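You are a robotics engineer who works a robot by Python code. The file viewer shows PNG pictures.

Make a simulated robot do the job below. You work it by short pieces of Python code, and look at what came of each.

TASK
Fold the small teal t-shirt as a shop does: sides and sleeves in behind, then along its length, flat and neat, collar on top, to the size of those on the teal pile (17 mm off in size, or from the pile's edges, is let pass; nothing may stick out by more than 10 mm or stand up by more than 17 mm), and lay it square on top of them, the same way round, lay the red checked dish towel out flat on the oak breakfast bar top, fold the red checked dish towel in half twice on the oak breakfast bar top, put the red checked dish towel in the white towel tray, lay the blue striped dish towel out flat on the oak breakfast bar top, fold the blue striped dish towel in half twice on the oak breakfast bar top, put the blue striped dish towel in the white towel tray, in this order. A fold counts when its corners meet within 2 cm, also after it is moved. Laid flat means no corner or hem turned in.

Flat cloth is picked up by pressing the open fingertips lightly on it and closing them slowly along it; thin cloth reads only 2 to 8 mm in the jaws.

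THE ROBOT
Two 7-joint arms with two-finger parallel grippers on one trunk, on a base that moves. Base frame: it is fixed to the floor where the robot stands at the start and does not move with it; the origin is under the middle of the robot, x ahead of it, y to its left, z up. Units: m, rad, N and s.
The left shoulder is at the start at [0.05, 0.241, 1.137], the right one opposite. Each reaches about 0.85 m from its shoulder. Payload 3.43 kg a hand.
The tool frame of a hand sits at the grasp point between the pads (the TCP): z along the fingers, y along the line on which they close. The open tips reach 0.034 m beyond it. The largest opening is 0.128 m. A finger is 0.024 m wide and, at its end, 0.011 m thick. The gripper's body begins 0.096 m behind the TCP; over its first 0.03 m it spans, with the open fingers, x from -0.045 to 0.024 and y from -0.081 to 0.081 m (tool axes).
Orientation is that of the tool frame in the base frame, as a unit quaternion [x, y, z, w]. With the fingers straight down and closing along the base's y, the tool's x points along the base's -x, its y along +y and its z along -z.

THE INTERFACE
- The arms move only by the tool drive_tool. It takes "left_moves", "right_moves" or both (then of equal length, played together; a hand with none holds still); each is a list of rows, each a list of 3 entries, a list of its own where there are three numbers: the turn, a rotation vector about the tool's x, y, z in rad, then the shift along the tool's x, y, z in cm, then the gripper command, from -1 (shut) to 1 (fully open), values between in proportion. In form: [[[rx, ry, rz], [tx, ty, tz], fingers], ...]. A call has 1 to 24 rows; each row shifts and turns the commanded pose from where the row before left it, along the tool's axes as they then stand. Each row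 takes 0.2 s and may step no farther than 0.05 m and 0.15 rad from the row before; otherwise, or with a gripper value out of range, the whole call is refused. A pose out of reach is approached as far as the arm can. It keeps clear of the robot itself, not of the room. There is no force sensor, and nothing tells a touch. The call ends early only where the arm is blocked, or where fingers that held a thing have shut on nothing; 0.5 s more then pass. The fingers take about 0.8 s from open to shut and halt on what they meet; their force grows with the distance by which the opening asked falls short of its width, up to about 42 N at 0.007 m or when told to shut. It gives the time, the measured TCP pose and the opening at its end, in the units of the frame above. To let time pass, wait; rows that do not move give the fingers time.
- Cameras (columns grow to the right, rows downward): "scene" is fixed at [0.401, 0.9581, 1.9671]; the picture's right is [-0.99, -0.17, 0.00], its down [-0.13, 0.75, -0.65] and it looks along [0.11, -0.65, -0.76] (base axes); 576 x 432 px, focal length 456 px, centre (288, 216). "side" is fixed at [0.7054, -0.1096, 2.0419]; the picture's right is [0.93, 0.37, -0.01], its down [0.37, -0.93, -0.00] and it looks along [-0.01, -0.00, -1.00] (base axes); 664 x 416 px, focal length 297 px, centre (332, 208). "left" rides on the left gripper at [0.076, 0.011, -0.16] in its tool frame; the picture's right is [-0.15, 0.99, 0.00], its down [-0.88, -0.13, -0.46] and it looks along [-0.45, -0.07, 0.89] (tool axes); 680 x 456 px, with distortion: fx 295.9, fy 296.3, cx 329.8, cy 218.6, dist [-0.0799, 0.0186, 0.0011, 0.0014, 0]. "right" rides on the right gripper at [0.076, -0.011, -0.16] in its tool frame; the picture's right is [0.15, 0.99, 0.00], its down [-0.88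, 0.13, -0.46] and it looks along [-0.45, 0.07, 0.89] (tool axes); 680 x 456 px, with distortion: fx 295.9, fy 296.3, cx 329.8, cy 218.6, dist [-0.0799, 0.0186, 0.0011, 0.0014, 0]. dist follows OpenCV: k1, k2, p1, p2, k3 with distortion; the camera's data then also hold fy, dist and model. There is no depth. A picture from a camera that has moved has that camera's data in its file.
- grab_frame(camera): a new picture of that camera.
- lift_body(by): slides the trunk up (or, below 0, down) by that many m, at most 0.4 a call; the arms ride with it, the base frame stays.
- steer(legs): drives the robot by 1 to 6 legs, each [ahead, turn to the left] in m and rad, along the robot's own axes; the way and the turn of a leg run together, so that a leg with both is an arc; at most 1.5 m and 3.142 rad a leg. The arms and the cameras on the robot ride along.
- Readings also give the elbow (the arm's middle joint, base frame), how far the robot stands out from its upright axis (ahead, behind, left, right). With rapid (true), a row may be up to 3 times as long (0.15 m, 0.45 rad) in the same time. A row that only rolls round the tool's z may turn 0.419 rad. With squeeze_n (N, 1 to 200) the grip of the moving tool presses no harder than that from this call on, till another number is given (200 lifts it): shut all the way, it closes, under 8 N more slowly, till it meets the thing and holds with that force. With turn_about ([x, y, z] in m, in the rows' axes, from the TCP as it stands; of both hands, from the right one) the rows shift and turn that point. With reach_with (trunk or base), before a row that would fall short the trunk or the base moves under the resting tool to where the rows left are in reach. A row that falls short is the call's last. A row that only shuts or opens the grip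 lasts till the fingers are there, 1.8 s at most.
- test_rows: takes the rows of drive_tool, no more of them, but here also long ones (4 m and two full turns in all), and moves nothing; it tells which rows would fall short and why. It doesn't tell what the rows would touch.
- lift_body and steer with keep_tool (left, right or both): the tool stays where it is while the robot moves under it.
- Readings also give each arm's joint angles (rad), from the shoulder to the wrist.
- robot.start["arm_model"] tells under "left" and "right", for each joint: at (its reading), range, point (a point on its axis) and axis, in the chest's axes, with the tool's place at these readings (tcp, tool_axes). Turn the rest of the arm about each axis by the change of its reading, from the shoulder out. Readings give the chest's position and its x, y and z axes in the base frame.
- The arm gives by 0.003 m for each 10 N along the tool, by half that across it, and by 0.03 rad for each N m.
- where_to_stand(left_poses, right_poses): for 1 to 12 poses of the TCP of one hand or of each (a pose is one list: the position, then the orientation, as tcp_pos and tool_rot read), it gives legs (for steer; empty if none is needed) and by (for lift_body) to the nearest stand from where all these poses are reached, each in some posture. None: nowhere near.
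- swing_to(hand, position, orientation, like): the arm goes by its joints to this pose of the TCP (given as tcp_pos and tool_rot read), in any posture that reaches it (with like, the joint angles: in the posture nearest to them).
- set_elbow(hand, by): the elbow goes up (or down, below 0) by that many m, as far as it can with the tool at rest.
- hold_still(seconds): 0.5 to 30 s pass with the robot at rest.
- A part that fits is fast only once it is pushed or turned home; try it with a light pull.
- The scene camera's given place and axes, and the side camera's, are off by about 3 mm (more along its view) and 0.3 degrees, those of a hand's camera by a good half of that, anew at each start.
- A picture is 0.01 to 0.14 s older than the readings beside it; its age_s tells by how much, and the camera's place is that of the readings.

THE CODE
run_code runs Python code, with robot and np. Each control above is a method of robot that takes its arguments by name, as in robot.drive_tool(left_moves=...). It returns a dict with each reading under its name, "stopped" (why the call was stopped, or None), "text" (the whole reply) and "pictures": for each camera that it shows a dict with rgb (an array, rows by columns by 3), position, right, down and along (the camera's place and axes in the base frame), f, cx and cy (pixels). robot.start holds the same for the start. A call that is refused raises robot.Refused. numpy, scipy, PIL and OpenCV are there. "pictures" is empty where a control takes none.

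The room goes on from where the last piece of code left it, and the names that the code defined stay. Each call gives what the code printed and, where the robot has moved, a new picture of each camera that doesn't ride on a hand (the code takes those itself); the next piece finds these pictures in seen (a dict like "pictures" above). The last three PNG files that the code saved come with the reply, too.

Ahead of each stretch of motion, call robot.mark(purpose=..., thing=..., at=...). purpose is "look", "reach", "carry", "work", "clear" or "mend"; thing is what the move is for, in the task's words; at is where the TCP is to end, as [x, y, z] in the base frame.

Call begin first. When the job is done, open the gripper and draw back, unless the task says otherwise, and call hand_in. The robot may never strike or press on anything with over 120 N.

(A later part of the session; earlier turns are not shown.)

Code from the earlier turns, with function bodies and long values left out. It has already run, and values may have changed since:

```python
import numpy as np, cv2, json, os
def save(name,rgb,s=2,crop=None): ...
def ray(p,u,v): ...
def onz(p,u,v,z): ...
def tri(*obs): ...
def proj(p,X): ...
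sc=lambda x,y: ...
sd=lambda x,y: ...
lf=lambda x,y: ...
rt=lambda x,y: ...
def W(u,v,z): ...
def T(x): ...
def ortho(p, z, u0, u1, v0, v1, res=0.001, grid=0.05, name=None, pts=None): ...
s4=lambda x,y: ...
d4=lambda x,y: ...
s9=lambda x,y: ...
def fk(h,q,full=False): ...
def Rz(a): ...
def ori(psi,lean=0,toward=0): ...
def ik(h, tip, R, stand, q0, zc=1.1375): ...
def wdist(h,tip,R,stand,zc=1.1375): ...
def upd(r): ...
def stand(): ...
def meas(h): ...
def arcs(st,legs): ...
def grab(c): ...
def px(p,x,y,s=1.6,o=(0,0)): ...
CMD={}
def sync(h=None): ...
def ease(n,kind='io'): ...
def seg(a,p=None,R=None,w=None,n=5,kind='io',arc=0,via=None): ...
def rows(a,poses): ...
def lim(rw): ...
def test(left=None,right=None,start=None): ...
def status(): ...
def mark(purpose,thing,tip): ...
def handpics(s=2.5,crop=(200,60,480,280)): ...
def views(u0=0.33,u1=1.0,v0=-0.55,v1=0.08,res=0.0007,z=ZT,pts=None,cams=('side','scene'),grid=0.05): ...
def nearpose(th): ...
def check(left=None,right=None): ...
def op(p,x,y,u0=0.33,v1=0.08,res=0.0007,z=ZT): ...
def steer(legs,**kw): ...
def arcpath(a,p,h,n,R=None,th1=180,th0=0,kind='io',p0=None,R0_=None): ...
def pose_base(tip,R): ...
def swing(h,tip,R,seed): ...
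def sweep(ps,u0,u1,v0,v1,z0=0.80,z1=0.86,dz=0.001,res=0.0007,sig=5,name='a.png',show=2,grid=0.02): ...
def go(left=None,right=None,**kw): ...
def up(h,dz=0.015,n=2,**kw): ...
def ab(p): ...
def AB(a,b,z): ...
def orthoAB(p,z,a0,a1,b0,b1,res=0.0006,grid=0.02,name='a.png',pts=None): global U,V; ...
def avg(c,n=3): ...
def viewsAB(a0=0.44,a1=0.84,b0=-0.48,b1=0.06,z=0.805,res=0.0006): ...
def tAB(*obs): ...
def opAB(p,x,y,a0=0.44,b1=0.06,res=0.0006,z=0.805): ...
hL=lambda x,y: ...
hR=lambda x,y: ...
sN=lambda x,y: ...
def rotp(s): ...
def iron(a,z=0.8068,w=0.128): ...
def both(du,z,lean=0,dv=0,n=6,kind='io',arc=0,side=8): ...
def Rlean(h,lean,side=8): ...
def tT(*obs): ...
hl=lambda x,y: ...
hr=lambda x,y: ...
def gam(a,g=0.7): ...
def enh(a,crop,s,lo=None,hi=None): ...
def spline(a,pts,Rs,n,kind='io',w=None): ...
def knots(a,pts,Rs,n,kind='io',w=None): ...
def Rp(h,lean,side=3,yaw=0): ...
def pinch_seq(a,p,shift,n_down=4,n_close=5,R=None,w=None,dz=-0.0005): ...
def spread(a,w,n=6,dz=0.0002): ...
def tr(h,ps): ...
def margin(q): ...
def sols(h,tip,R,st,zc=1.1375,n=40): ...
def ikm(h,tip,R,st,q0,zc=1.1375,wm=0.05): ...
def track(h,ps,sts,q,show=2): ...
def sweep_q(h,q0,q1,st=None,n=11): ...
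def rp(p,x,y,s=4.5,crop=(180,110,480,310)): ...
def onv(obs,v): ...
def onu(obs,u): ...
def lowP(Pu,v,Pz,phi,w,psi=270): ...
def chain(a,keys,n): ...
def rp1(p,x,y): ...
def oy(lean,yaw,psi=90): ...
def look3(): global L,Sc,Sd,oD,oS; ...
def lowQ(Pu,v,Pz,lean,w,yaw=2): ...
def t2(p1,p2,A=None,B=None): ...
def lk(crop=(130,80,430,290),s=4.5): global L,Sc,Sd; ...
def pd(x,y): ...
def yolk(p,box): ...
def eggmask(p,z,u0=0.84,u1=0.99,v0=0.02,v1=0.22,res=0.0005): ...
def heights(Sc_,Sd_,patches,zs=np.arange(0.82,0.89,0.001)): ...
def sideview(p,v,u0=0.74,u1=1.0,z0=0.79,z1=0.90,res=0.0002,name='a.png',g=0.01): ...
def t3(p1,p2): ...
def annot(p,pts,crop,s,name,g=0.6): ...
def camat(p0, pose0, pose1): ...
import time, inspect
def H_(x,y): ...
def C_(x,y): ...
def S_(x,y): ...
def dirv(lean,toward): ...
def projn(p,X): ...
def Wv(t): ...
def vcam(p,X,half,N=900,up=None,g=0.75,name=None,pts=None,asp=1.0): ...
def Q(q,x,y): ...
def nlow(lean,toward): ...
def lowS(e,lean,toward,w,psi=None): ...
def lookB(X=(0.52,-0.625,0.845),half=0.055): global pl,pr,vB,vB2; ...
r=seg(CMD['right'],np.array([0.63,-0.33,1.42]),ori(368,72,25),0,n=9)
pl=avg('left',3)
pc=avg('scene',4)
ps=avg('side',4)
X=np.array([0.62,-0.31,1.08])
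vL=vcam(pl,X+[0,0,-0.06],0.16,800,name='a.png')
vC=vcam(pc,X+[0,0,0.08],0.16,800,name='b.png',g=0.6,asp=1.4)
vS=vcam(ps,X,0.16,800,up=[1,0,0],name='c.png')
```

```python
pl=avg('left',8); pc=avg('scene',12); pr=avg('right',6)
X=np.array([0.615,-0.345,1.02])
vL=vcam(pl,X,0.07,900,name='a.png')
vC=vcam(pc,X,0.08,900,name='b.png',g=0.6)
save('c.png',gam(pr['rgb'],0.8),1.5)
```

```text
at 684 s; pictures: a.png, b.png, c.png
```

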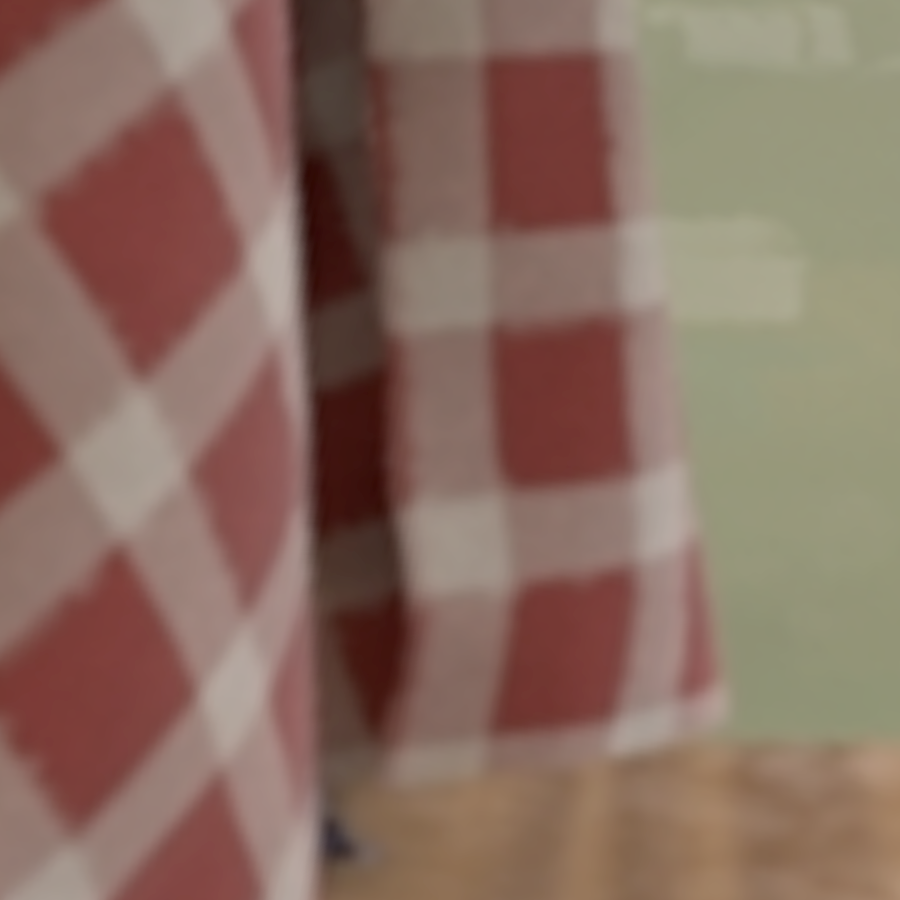

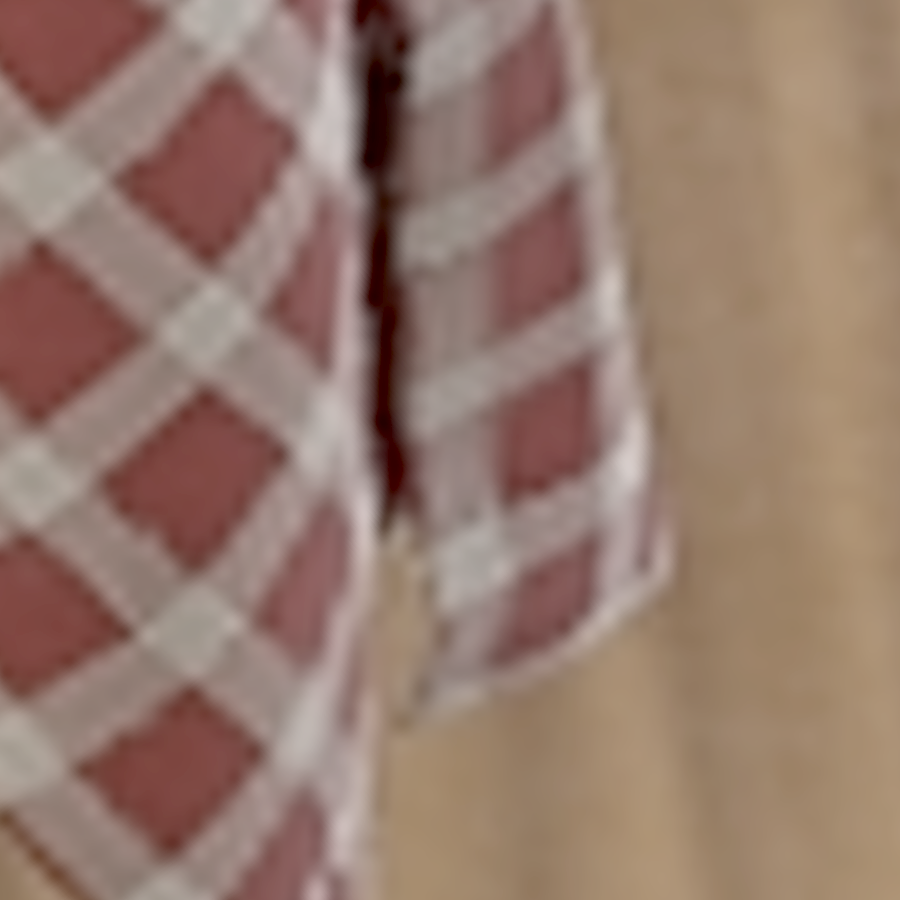

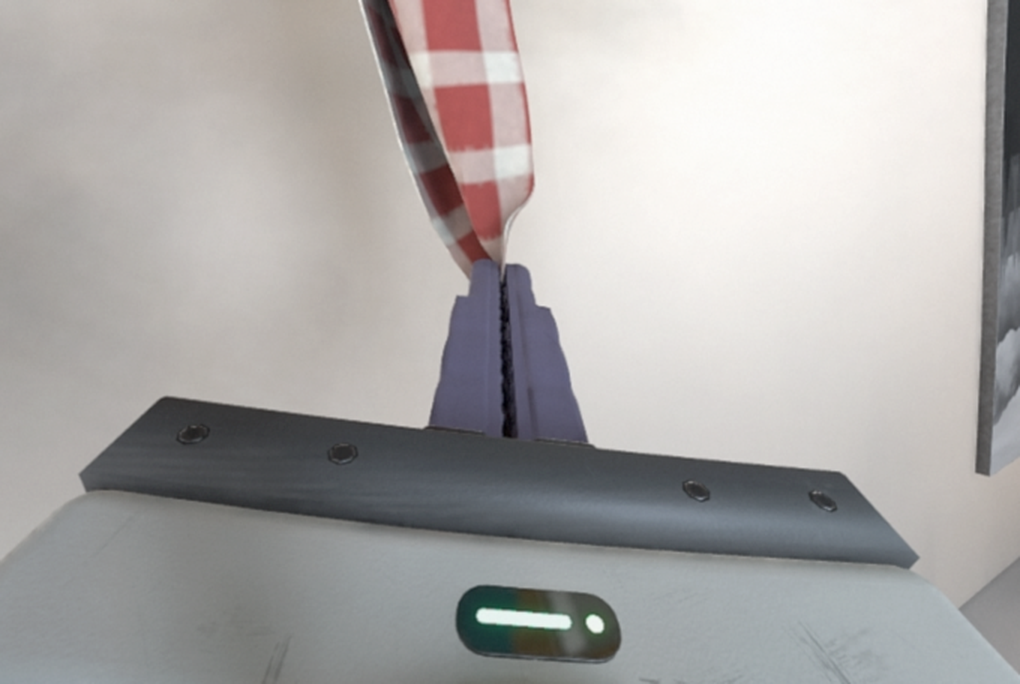

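```python
for nm,a_,b_ in [('B',(385,785),(408,725)),('c1r2',(455,545),(472,570)),('c1r3',(435,280),(440,405)),('c2r2',(665,510),(625,465)),('c2r1',(645,730),(610,615)),('h2',(405,550),(425,585)),('pan',(235,690),(305,735)),('pan2',(125,465),(190,635)),('pan3',(270,270),(320,440))]:
    print(nm,tT(Q(vL,*a_),Q(vC,*b_)))
```

```text
B (array([ 0.6241, -0.3268,  0.9712]), [0.0005, 0.0005])
c1r2 (array([ 0.613 , -0.3242,  1.0098]), [0.0003, 0.0003])
c1r3 (array([ 0.6173, -0.3246,  1.0489]), [0.0017, 0.0017])
c2r2 (array([ 0.5822, -0.3494,  1.0098]), [0.0008, 0.0008])
c2r1 (array([ 0.5846, -0.3497,  0.9735]), [0.0006, 0.0006])
h2 (array([ 0.621 , -0.3221,  1.0092]), [0.001, 0.001])
pan (array([ 0.6439, -0.3039,  0.9926]), [0.0013, 0.0013])
pan2 (array([ 0.661 , -0.2989,  1.0248]), [0.0046, 0.0046])
pan3 (array([ 0.6396, -0.3146,  1.0514]), [0.0013, 0.0013])
at 684 s; pictures: none, as the robot has not moved
```

```python
def sidefinger(e,az,w,lean=88,sgn=+1):
    """level hand pointing to az; e = inner tip edge of the finger on the left-hand (sgn=+1) side"""
    n_=np.array([-np.sin(np.radians(az)),np.cos(np.radians(az)),0])*sgn
    return (np.array(e,float)-n_*w/2, ori(az-180,lean,az), w)
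k0=sidefinger([0.622,-0.275,0.987],268,0.042)
k1=sidefinger([0.6255,-0.312,0.987],265,0.042)
k2=sidefinger([0.6265,-0.346,0.987],260,0.042)
l=spline(CMD['left'],[k0[0],k1[0],k2[0]],[k0[1],k1[1],k2[1]],12,w=[0.042]*3)
print(k2[0],check(l,None))
mark('reach','red checked dish towel, second corner',k2[0])
go(l,None)
time.sleep(1.5)
pl=avg('left',3); pc=avg('scene',4)
vL=vcam(pl,k2[0],0.06,900,name='a.png')
vC=vcam(pc,k2[0],0.08,900,name='b.png',g=0.6)
```

```text
[ 0.6058 -0.3424  0.987 ] every row is in reach
left tip [ 0.6056 -0.3421  0.9866] err mm [-0.2  0.3 -0.4] rot err [-0.004  0.     0.005] w 0.0426 q [0.976, 0.351, -1.127, 1.393, 2.442, -0.866, 1.709] elb [0.45 0.14 0.98]
right tip [ 0.631  -0.3312  1.4199] err mm [ 1.  -1.2 -0.1] rot err [-0.001 -0.001 -0.004] w 0.0021 q [2.569, 0.902, -1.471, 1.789, -1.459, 1.215, -2.155] elb [ 0.31 -0.66  1.32]
stand [ 0.1531 -0.1876  0.0071] chest z 1.1399 t 687.2
at 688 s; pictures: scene, side, a.png, b.png
```

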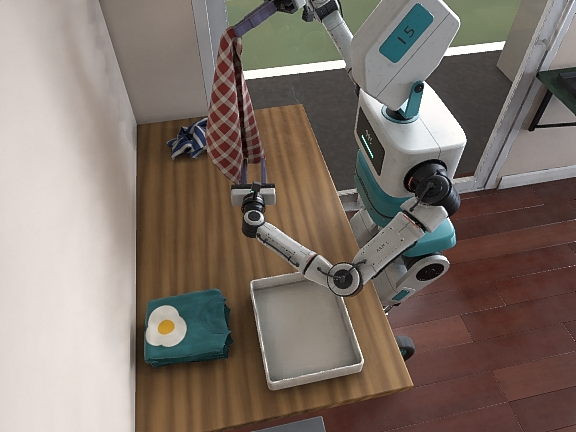

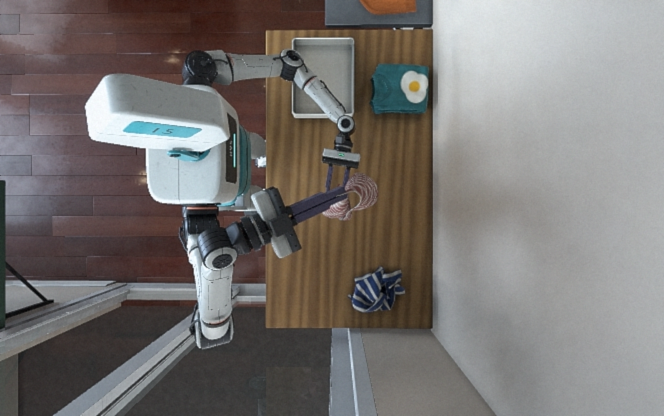

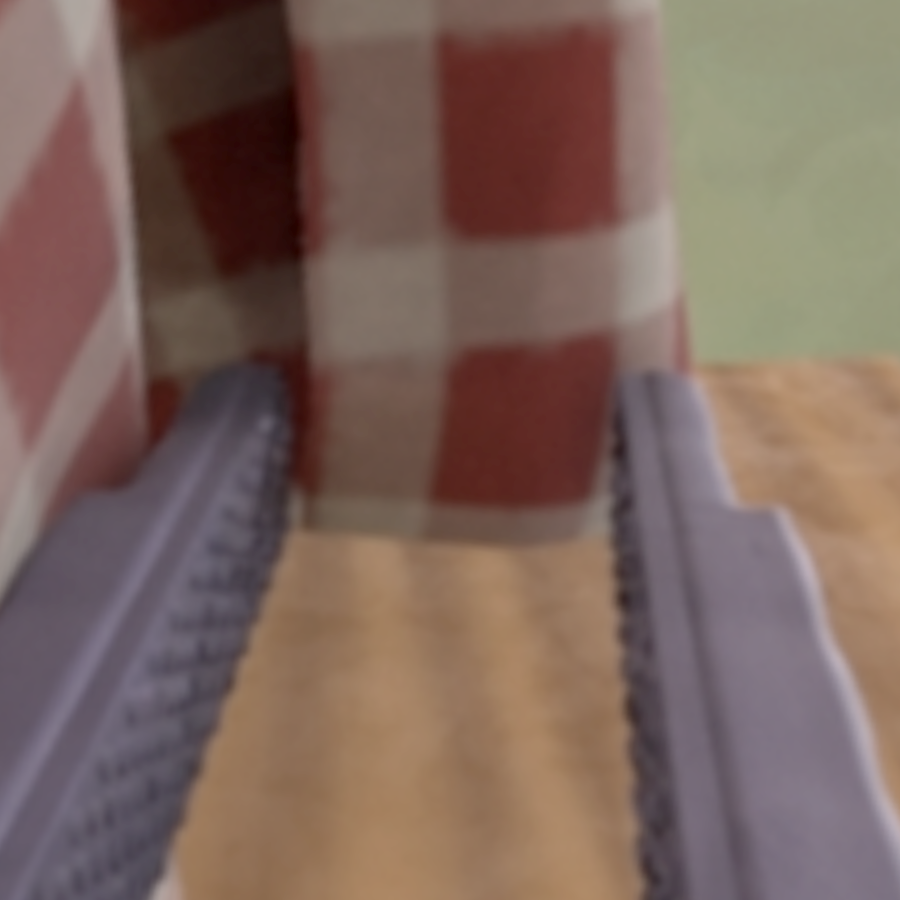

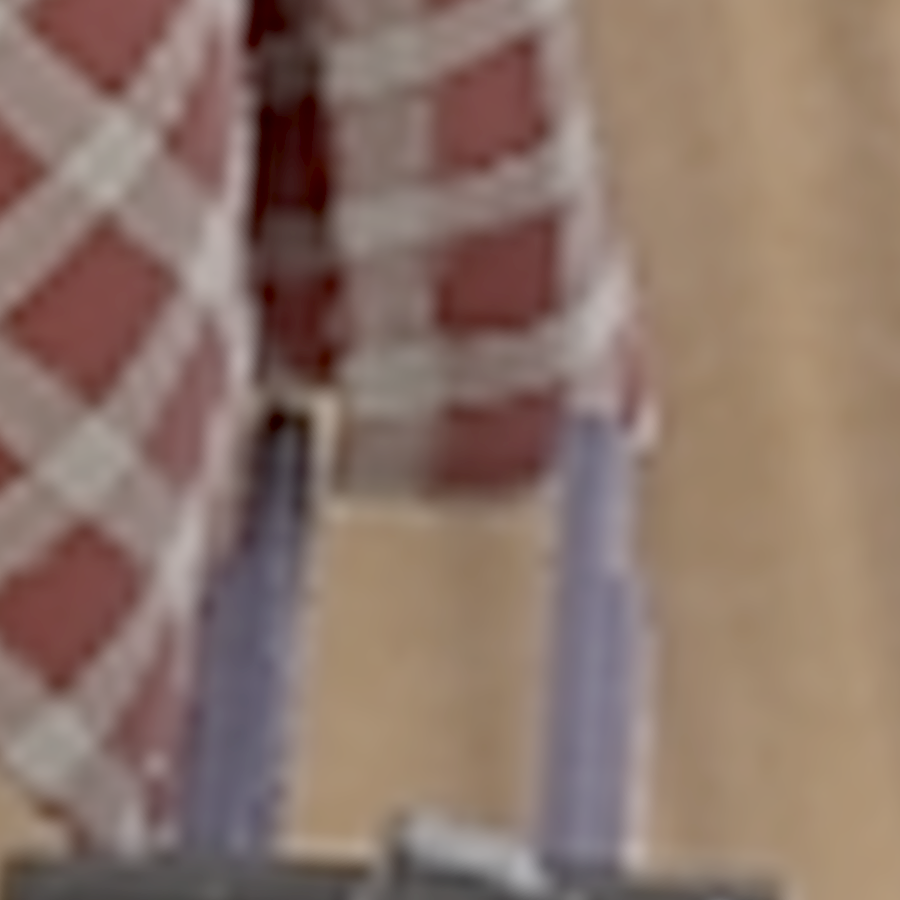

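```python
pl=avg('left',6); pc=avg('scene',8); ps=avg('side',8)
vL=vcam(pl,k2[0],0.06,900,name='a.png')
vC=vcam(pc,k2[0],0.08,900,name='b.png',g=0.6)
vS=vcam(ps,k2[0],0.12,900,up=[1,0,0],name='c.png',g=0.6)
for nm,a_,b_ in [('B',(305,530),(330,505)),('c1r2',(380,305),(385,385)),('c2r2',(645,265),(595,330)),('ftip',(255,365),(280,410)),('ftip2',(650,372),(590,415))]:
    print(nm,tT(Q(vL,*a_),Q(vC,*b_)))
```

```text
B (array([ 0.6264, -0.3431,  0.9756]), [0.0009, 0.0009])
c1r2 (array([ 0.6166, -0.3357,  1.0096]), [0.0014, 0.0014])
c2r2 (array([ 0.58  , -0.3443,  1.0111]), [0.0001, 0.0001])
ftip (array([ 0.6335, -0.344 ,  0.9989]), [0.0025, 0.0025])
ftip2 (array([ 0.5816, -0.3338,  1.0004]), [0.0003, 0.0003])
at 688 s; pictures: a.png, b.png, c.png
```

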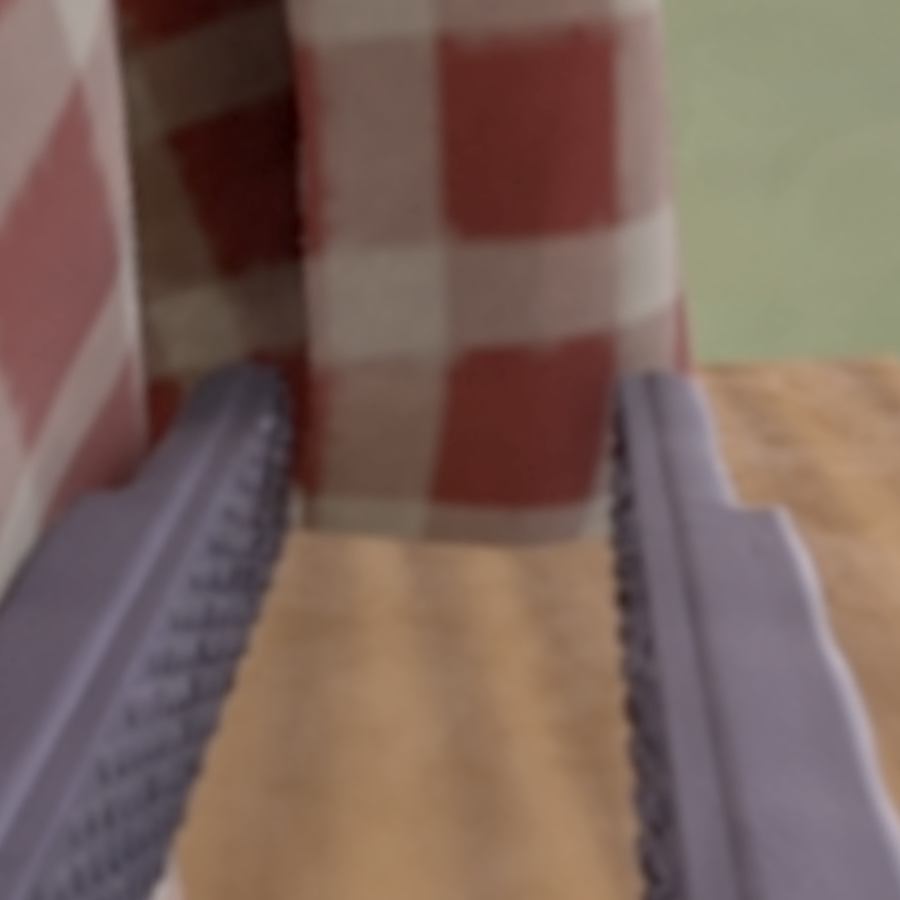

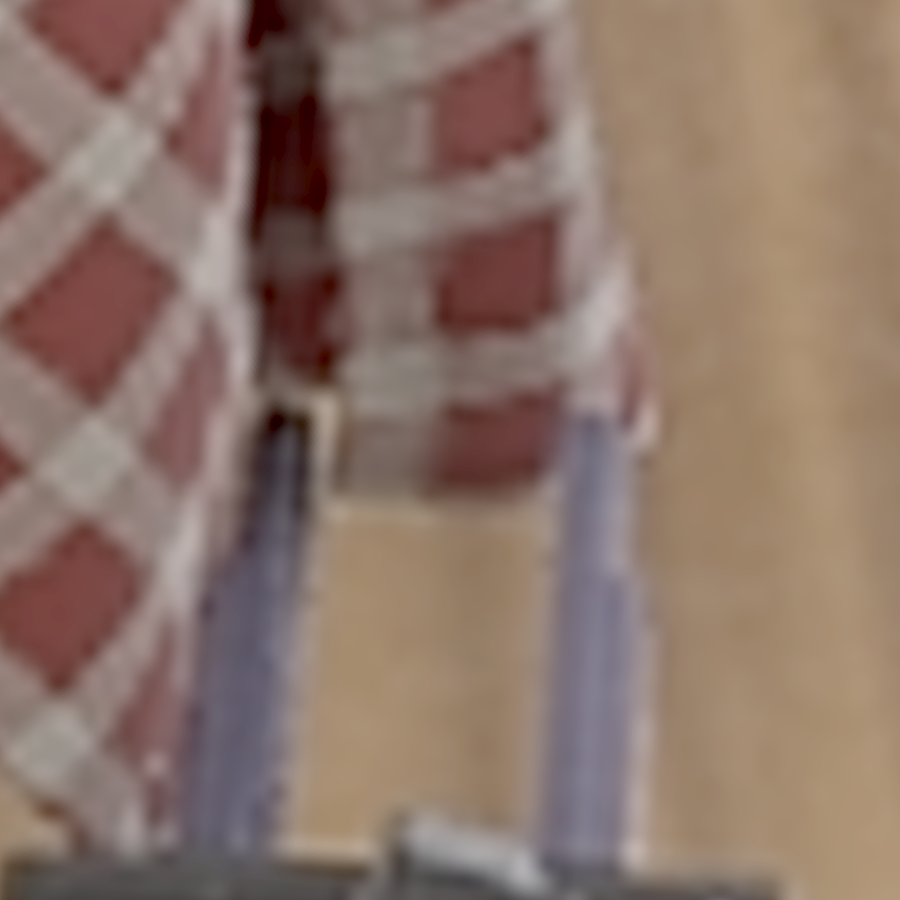

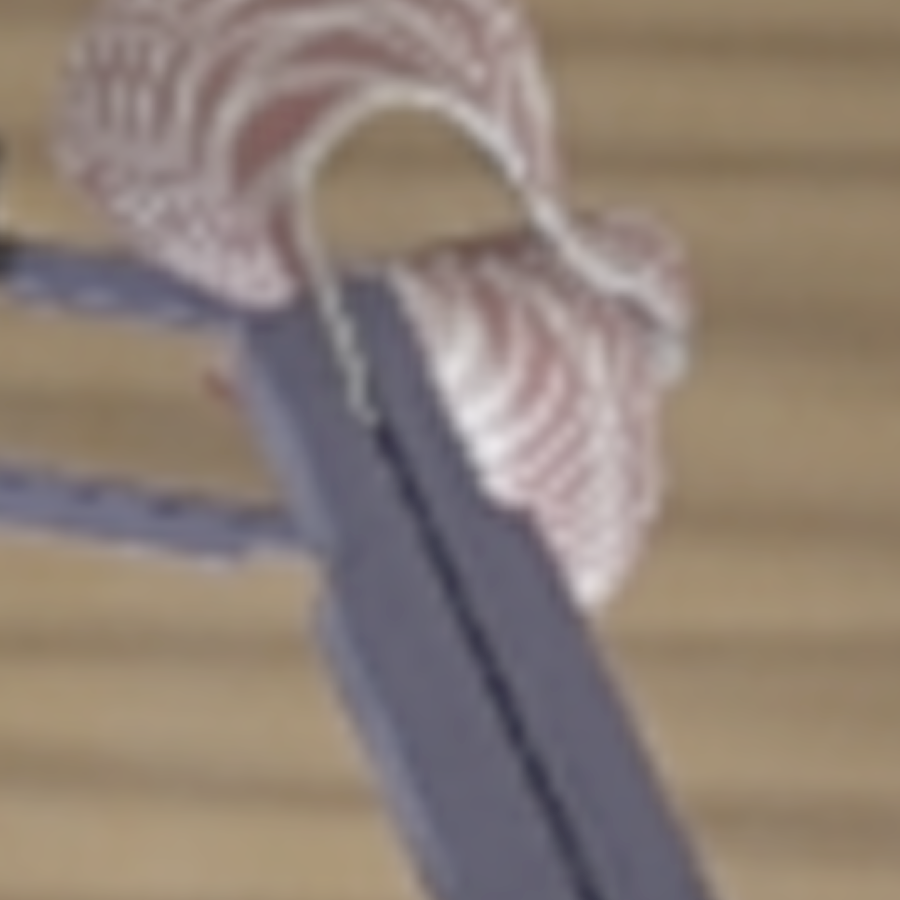

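```python
k3=sidefinger([0.6265,-0.358,0.988],273,0.05)
l=seg(CMD['left'],k3[0],k3[1],0.05,n=5)
go(l,None)
time.sleep(1.5)
def lookH(X):
    global pl,pc,vL,vC
    pl=avg('left',4); pc=avg('scene',6)
    vL=vcam(pl,X,0.06,900,name='a.png')
    vC=vcam(pc,X,0.08,900,name='b.png',g=0.6)
lookH(k2[0])
```

```text
left tip [ 0.6011 -0.3596  0.9873] err mm [-0.4 -0.2 -0.7] rot err [ 0.    -0.003 -0.001] w 0.0496 q [0.953, 0.436, -1.227, 1.67, 2.3, -0.438, 1.876] elb [0.44 0.17 0.98]
right tip [ 0.6311 -0.3313  1.4199] err mm [ 1.1 -1.3 -0.1] rot err [ 0.001 -0.003 -0.002] w 0.0021 q [2.569, 0.902, -1.471, 1.789, -1.459, 1.215, -2.155] elb [ 0.31 -0.66  1.32]
stand [ 0.1531 -0.1876  0.0071] chest z 1.1399 t 690.2
at 692 s; pictures: scene, side, a.png, b.png
```

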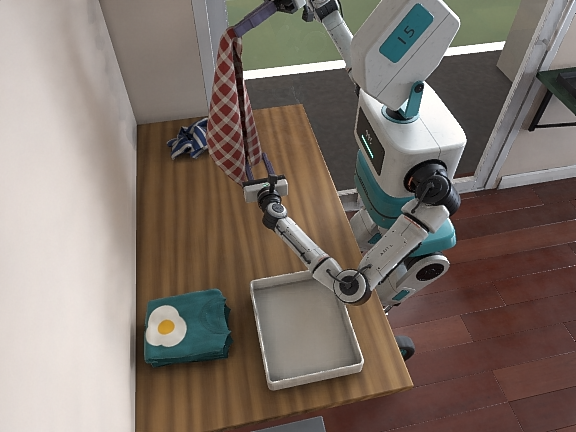

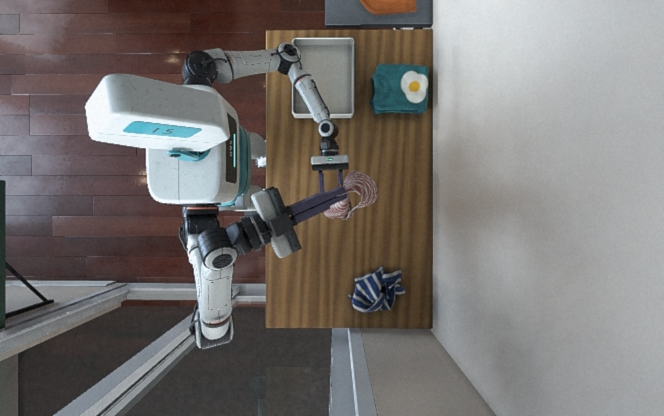

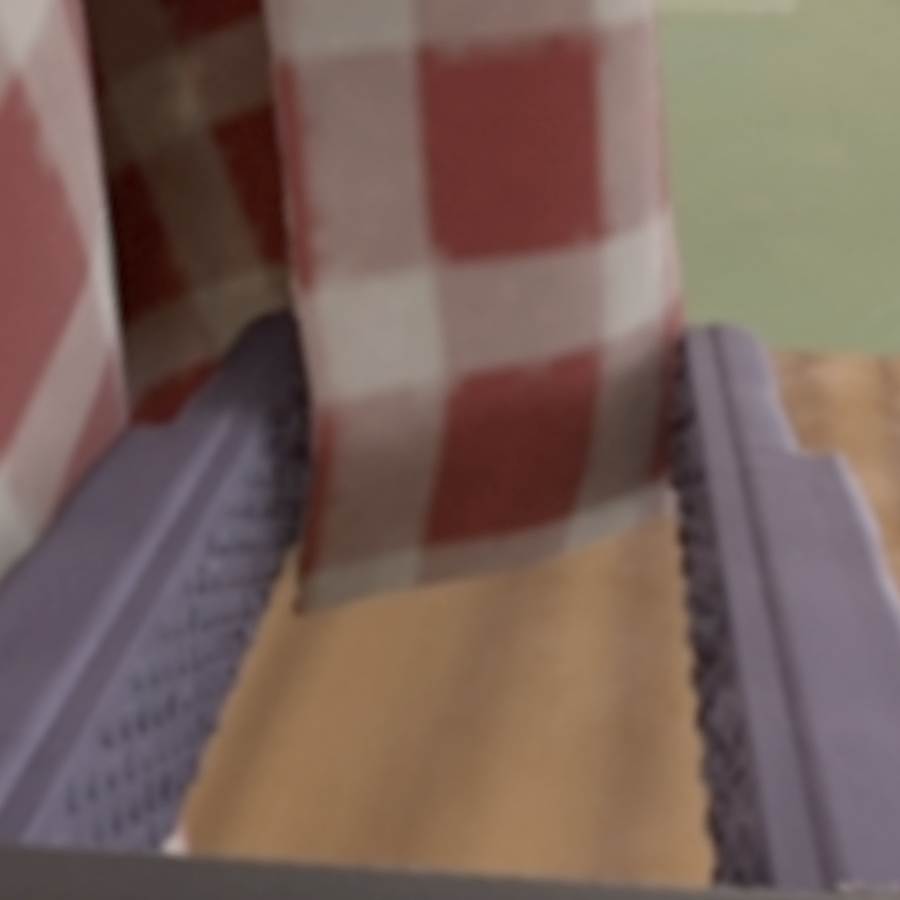

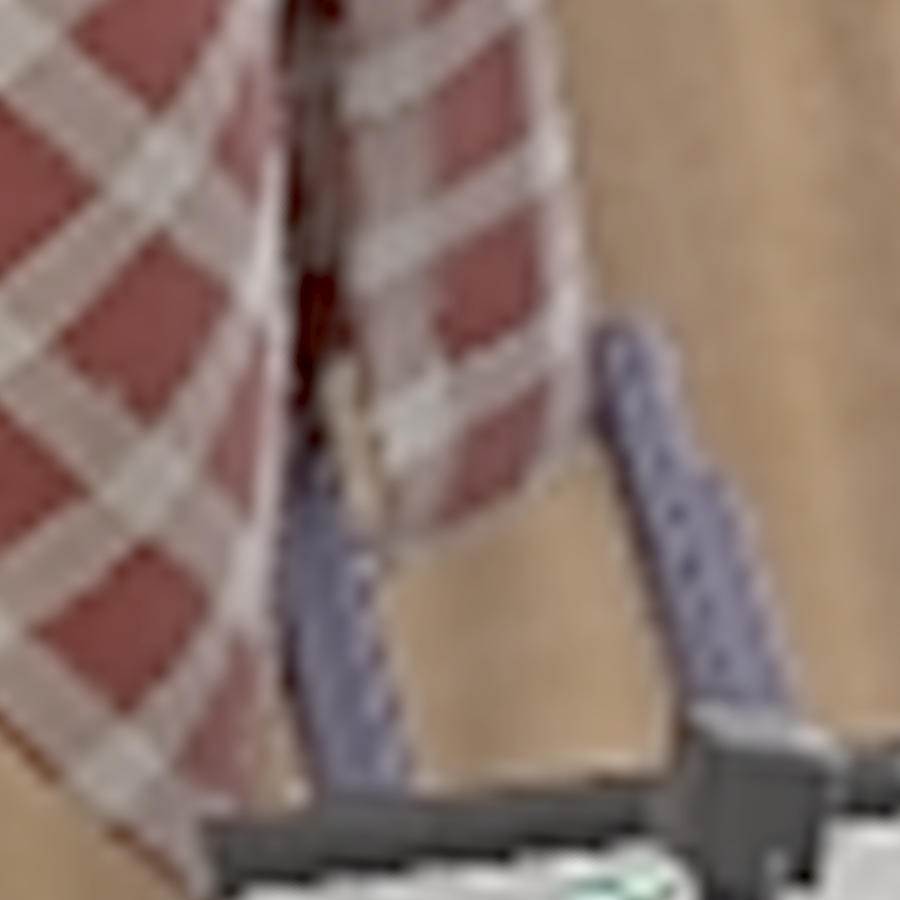

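```python
ks=[([0.620,-0.357,0.988],0.049),([0.614,-0.351,0.988],0.044),([0.608,-0.345,0.988],0.036),([0.602,-0.340,0.988],0.027),([0.598,-0.337,0.988],0.018),([0.595,-0.335,0.988],0.009),([0.593,-0.334,0.988],0.0)]
l=[sidefinger(e,273,w) for e,w in ks]; l.append(l[-1])
go(l,None)
time.sleep(1)
lookH(np.array([0.595,-0.335,0.99]))
```

```text
left tip [ 0.5925 -0.3341  0.9882] err mm [-0.5 -0.1  0.2] rot err [-0.    -0.002  0.004] w 0.0021 q [0.925, 0.518, -1.203, 1.745, 2.306, -0.449, 1.876] elb [0.42 0.19 0.98]
right tip [ 0.6312 -0.3313  1.4199] err mm [ 1.2 -1.3 -0.1] rot err [ 0.001 -0.003 -0.002] w 0.0021 q [2.569, 0.902, -1.471, 1.789, -1.459, 1.215, -2.155] elb [ 0.31 -0.66  1.32]
stand [ 0.1531 -0.1876  0.0071] chest z 1.1399 t 693.8
at 694 s; pictures: scene, side, a.png, b.png
```

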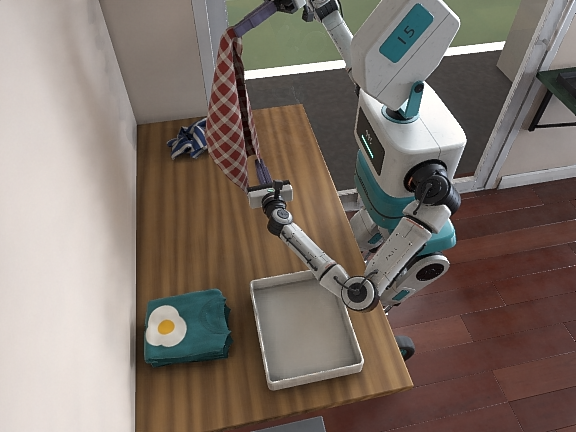

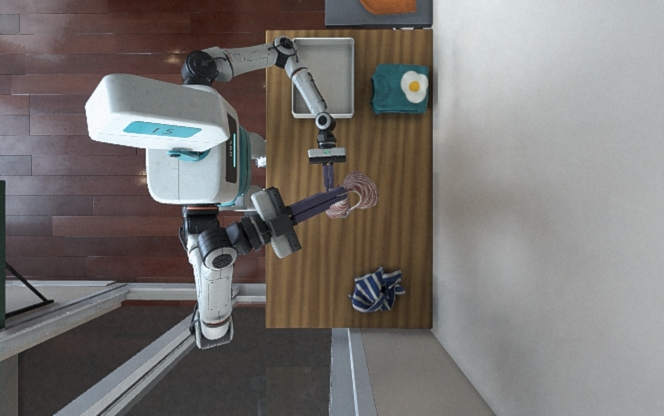

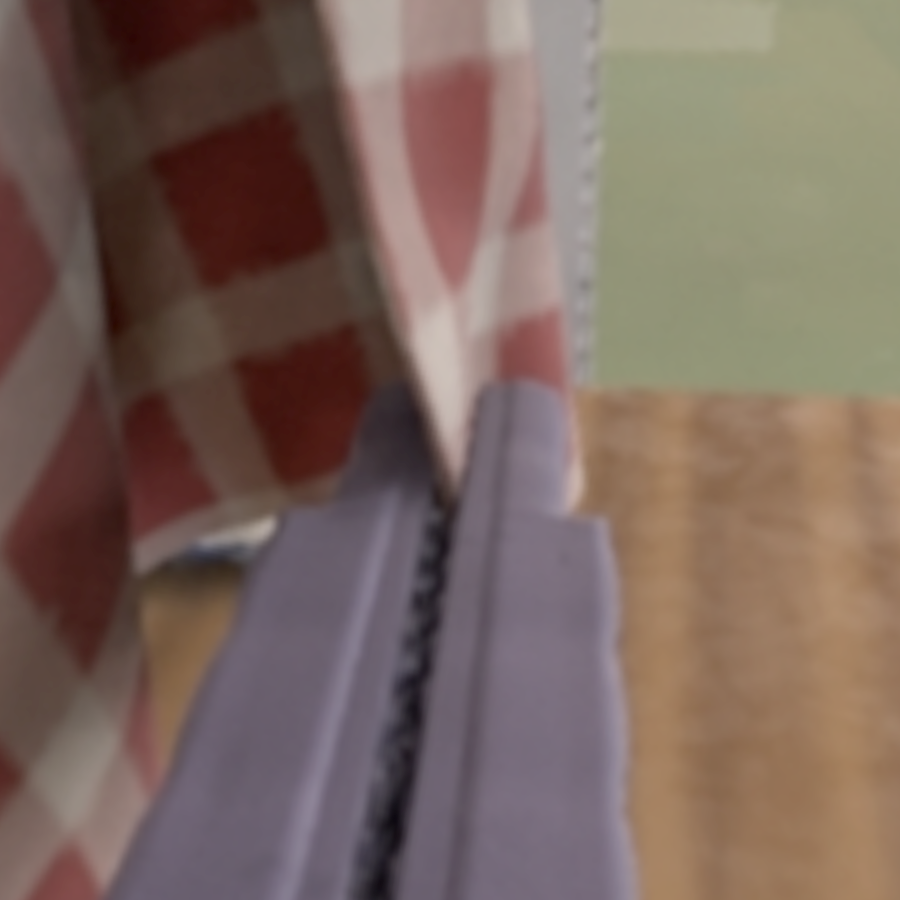

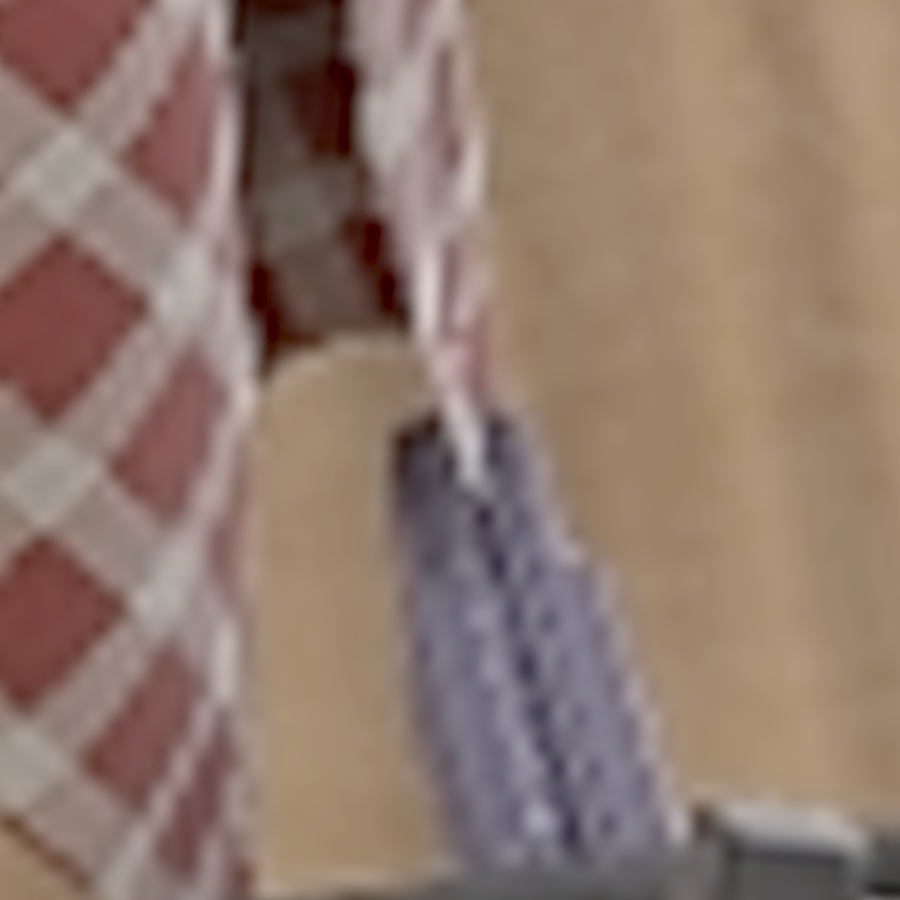

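```python
def Rin(h,lean,side=0):
    """camera facing inward; fingers lean 'lean' deg toward +u and 'side' deg toward the other hand"""
    sg=-1 if h=='left' else 1
    d=np.array([np.tan(np.radians(lean)),sg*np.tan(np.radians(side))])
    return ori(90 if h=='left' else 270,np.degrees(np.arctan(np.linalg.norm(d))),np.degrees(np.arctan2(d[1],d[0])))
n=16
P0l,P0r=CMD['left'][0],CMD['right'][0]
c0=(P0l+P0r)/2; d0=P0l-P0r
c1=np.array([0.74,-0.29,1.17]); 
l=seg(CMD['left'],c1,Rin('left',22,12),0,n=n); r=seg(CMD['right'],c1,Rin('right',22,12),0,n=n)
ts=[np.linalg.norm(x[0]-P0l)/np.linalg.norm(c1-P0l) for x in l]
l2=[];r2=[]
for t,a_,b_ in zip(ts,l,r):
    th=t*np.pi/2
    d=np.array([d0[0]*(1-t),np.sin(th)*0.42,-np.cos(th)*0.42]); d*= (0.434-0.02*min(1,3*t))/np.linalg.norm(d)
    c=c0+(c1-c0)*t
    l2.append((c+d/2,a_[1],0)); r2.append((c-d/2,b_[1],0))
print(check(l2,r2))
mark('work','red checked dish towel, spread out',l2[-1][0])
go(l2,r2)
time.sleep(3)
pl=avg('left',3); pr=avg('right',3); pc=avg('scene',4); ps=avg('side',4)
vC=vcam(pc,[0.74,-0.29,1.03],0.25,800,name='a.png',g=0.6)
vS=vcam(ps,[0.74,-0.29,1.1],0.3,800,up=[1,0,0],name='b.png')
save('c.png',np.hstack([gam(pl['rgb'],0.8),gam(pr['rgb'],0.8)]),1.1)
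```

```text
every row is in reach
left tip [ 0.7387 -0.0831  1.1697] err mm [-1.3 -0.1 -0.3] rot err [0.002 0.002 0.   ] w 0.0021 q [2.164, 0.414, -1.634, 1.187, 1.881, -1.527, 2.381] elb [0.44 0.16 1.3 ]
right tip [ 0.7412 -0.498   1.1692] err mm [ 1.2 -1.  -0.8] rot err [-0.003  0.001 -0.   ] w 0.0021 q [2.246, 0.791, -1.784, 1.148, -1.204, 1.587, -1.175] elb [ 0.39 -0.63  1.28]
stand [ 0.1531 -0.1876  0.0071] chest z 1.1395 t 697.9
at 701 s; pictures: scene, side, a.png, b.png, c.png
```

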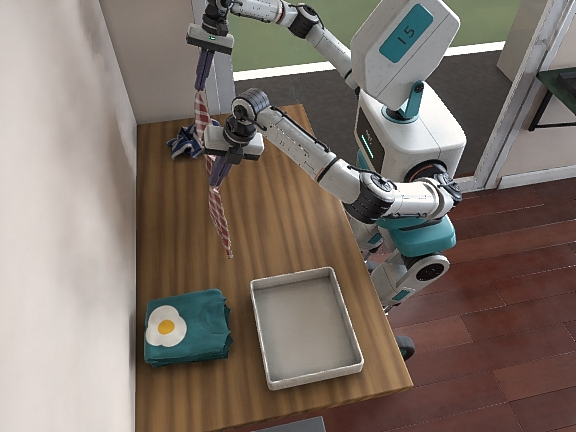

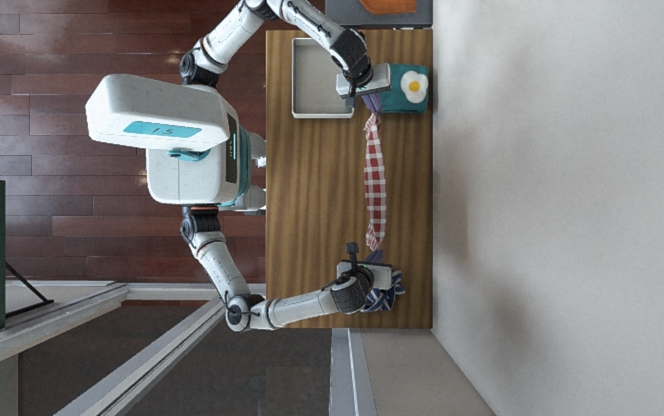

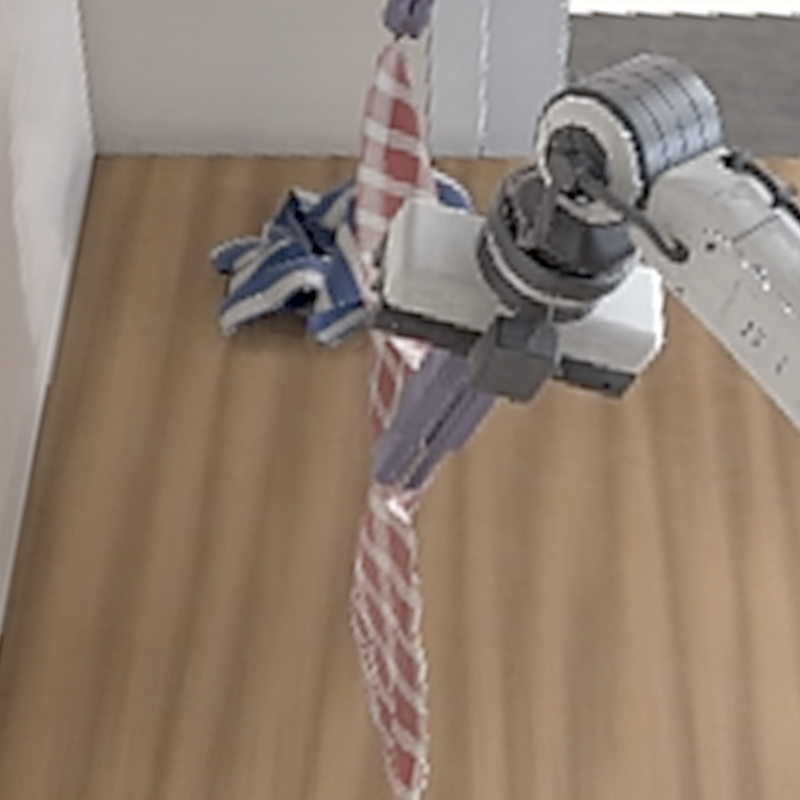

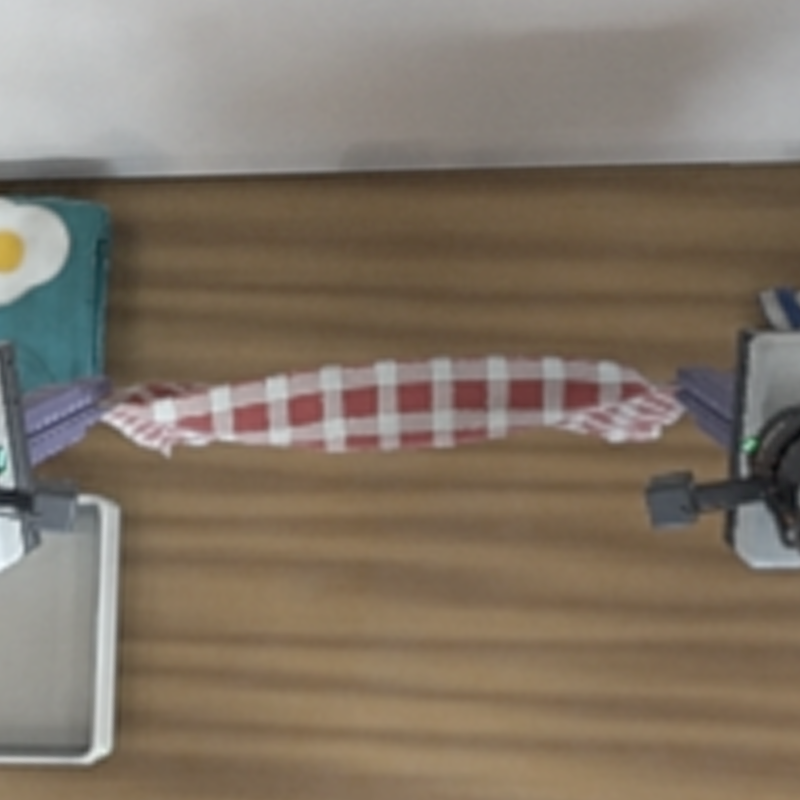

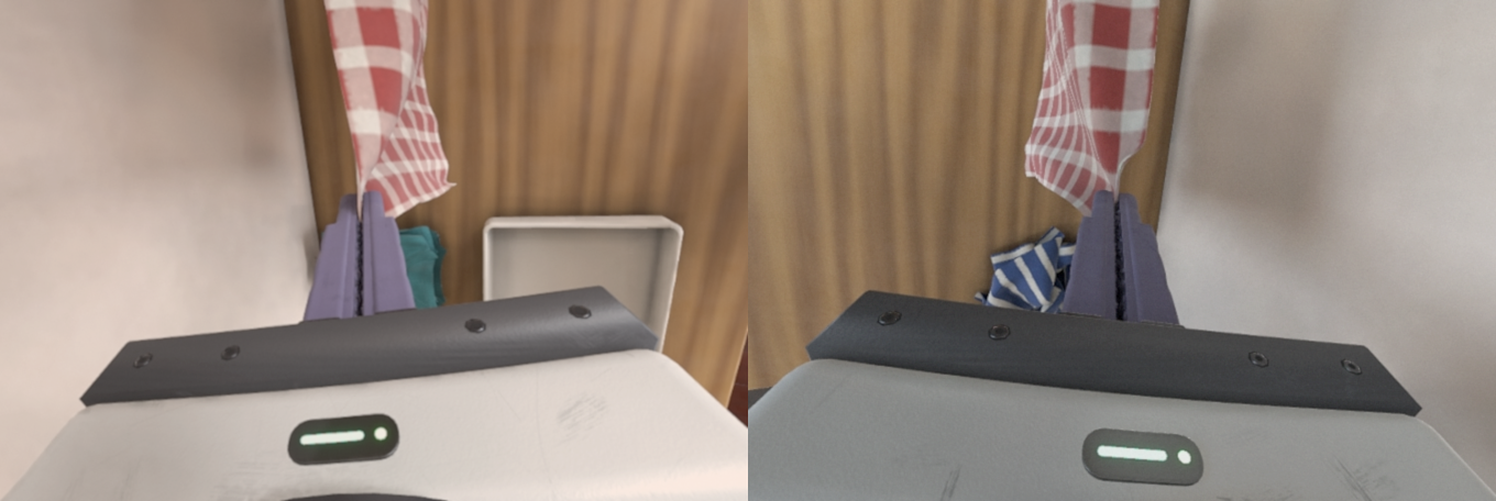

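```python
def pair(u,z,half,lean,side,vc=-0.29,w=0):
    return (np.array([u,vc+half,z]),Rin('left',lean,side),w),(np.array([u,vc-half,z]),Rin('right',lean,side),w)
a_,b_=pair(0.78,1.13,0.215,22,10)
l=seg(CMD['left'],a_[0],a_[1],0,n=5); r=seg(CMD['right'],b_[0],b_[1],0,n=5)
go(l,r)
time.sleep(2)
def lookCurt():
    global pl,pr,pc,ps,vC,vS
    pl=avg('left',2); pr=avg('right',2); pc=avg('scene',3); ps=avg('side',3)
    X=(CMD['left'][0]+CMD['right'][0])/2
    vS=vcam(ps,X,0.3,900,up=[1,0,0],name='b.png',asp=0.5)
    save('c.png',np.hstack([gam(pl['rgb'],0.8),gam(pr['rgb'],0.8)])[:300],1.1)
lookCurt()
```

```text
left tip [ 0.7788 -0.0754  1.1296] err mm [-1.2 -0.4 -0.4] rot err [0.004 0.002 0.003] w 0.0021 q [2.075, 0.36, -1.662, 1.077, 1.817, -1.48, 2.304] elb [0.46 0.15 1.28]
right tip [ 0.7815 -0.506   1.1298] err mm [ 1.5 -1.  -0.2] rot err [ 0.003 -0.004  0.001] w 0.0021 q [2.143, 0.733, -1.798, 1.042, -1.244, 1.506, -1.248] elb [ 0.41 -0.62  1.27]
stand [ 0.1531 -0.1876  0.0071] chest z 1.1395 t 702.4
at 704 s; pictures: scene, side, b.png, c.png
```

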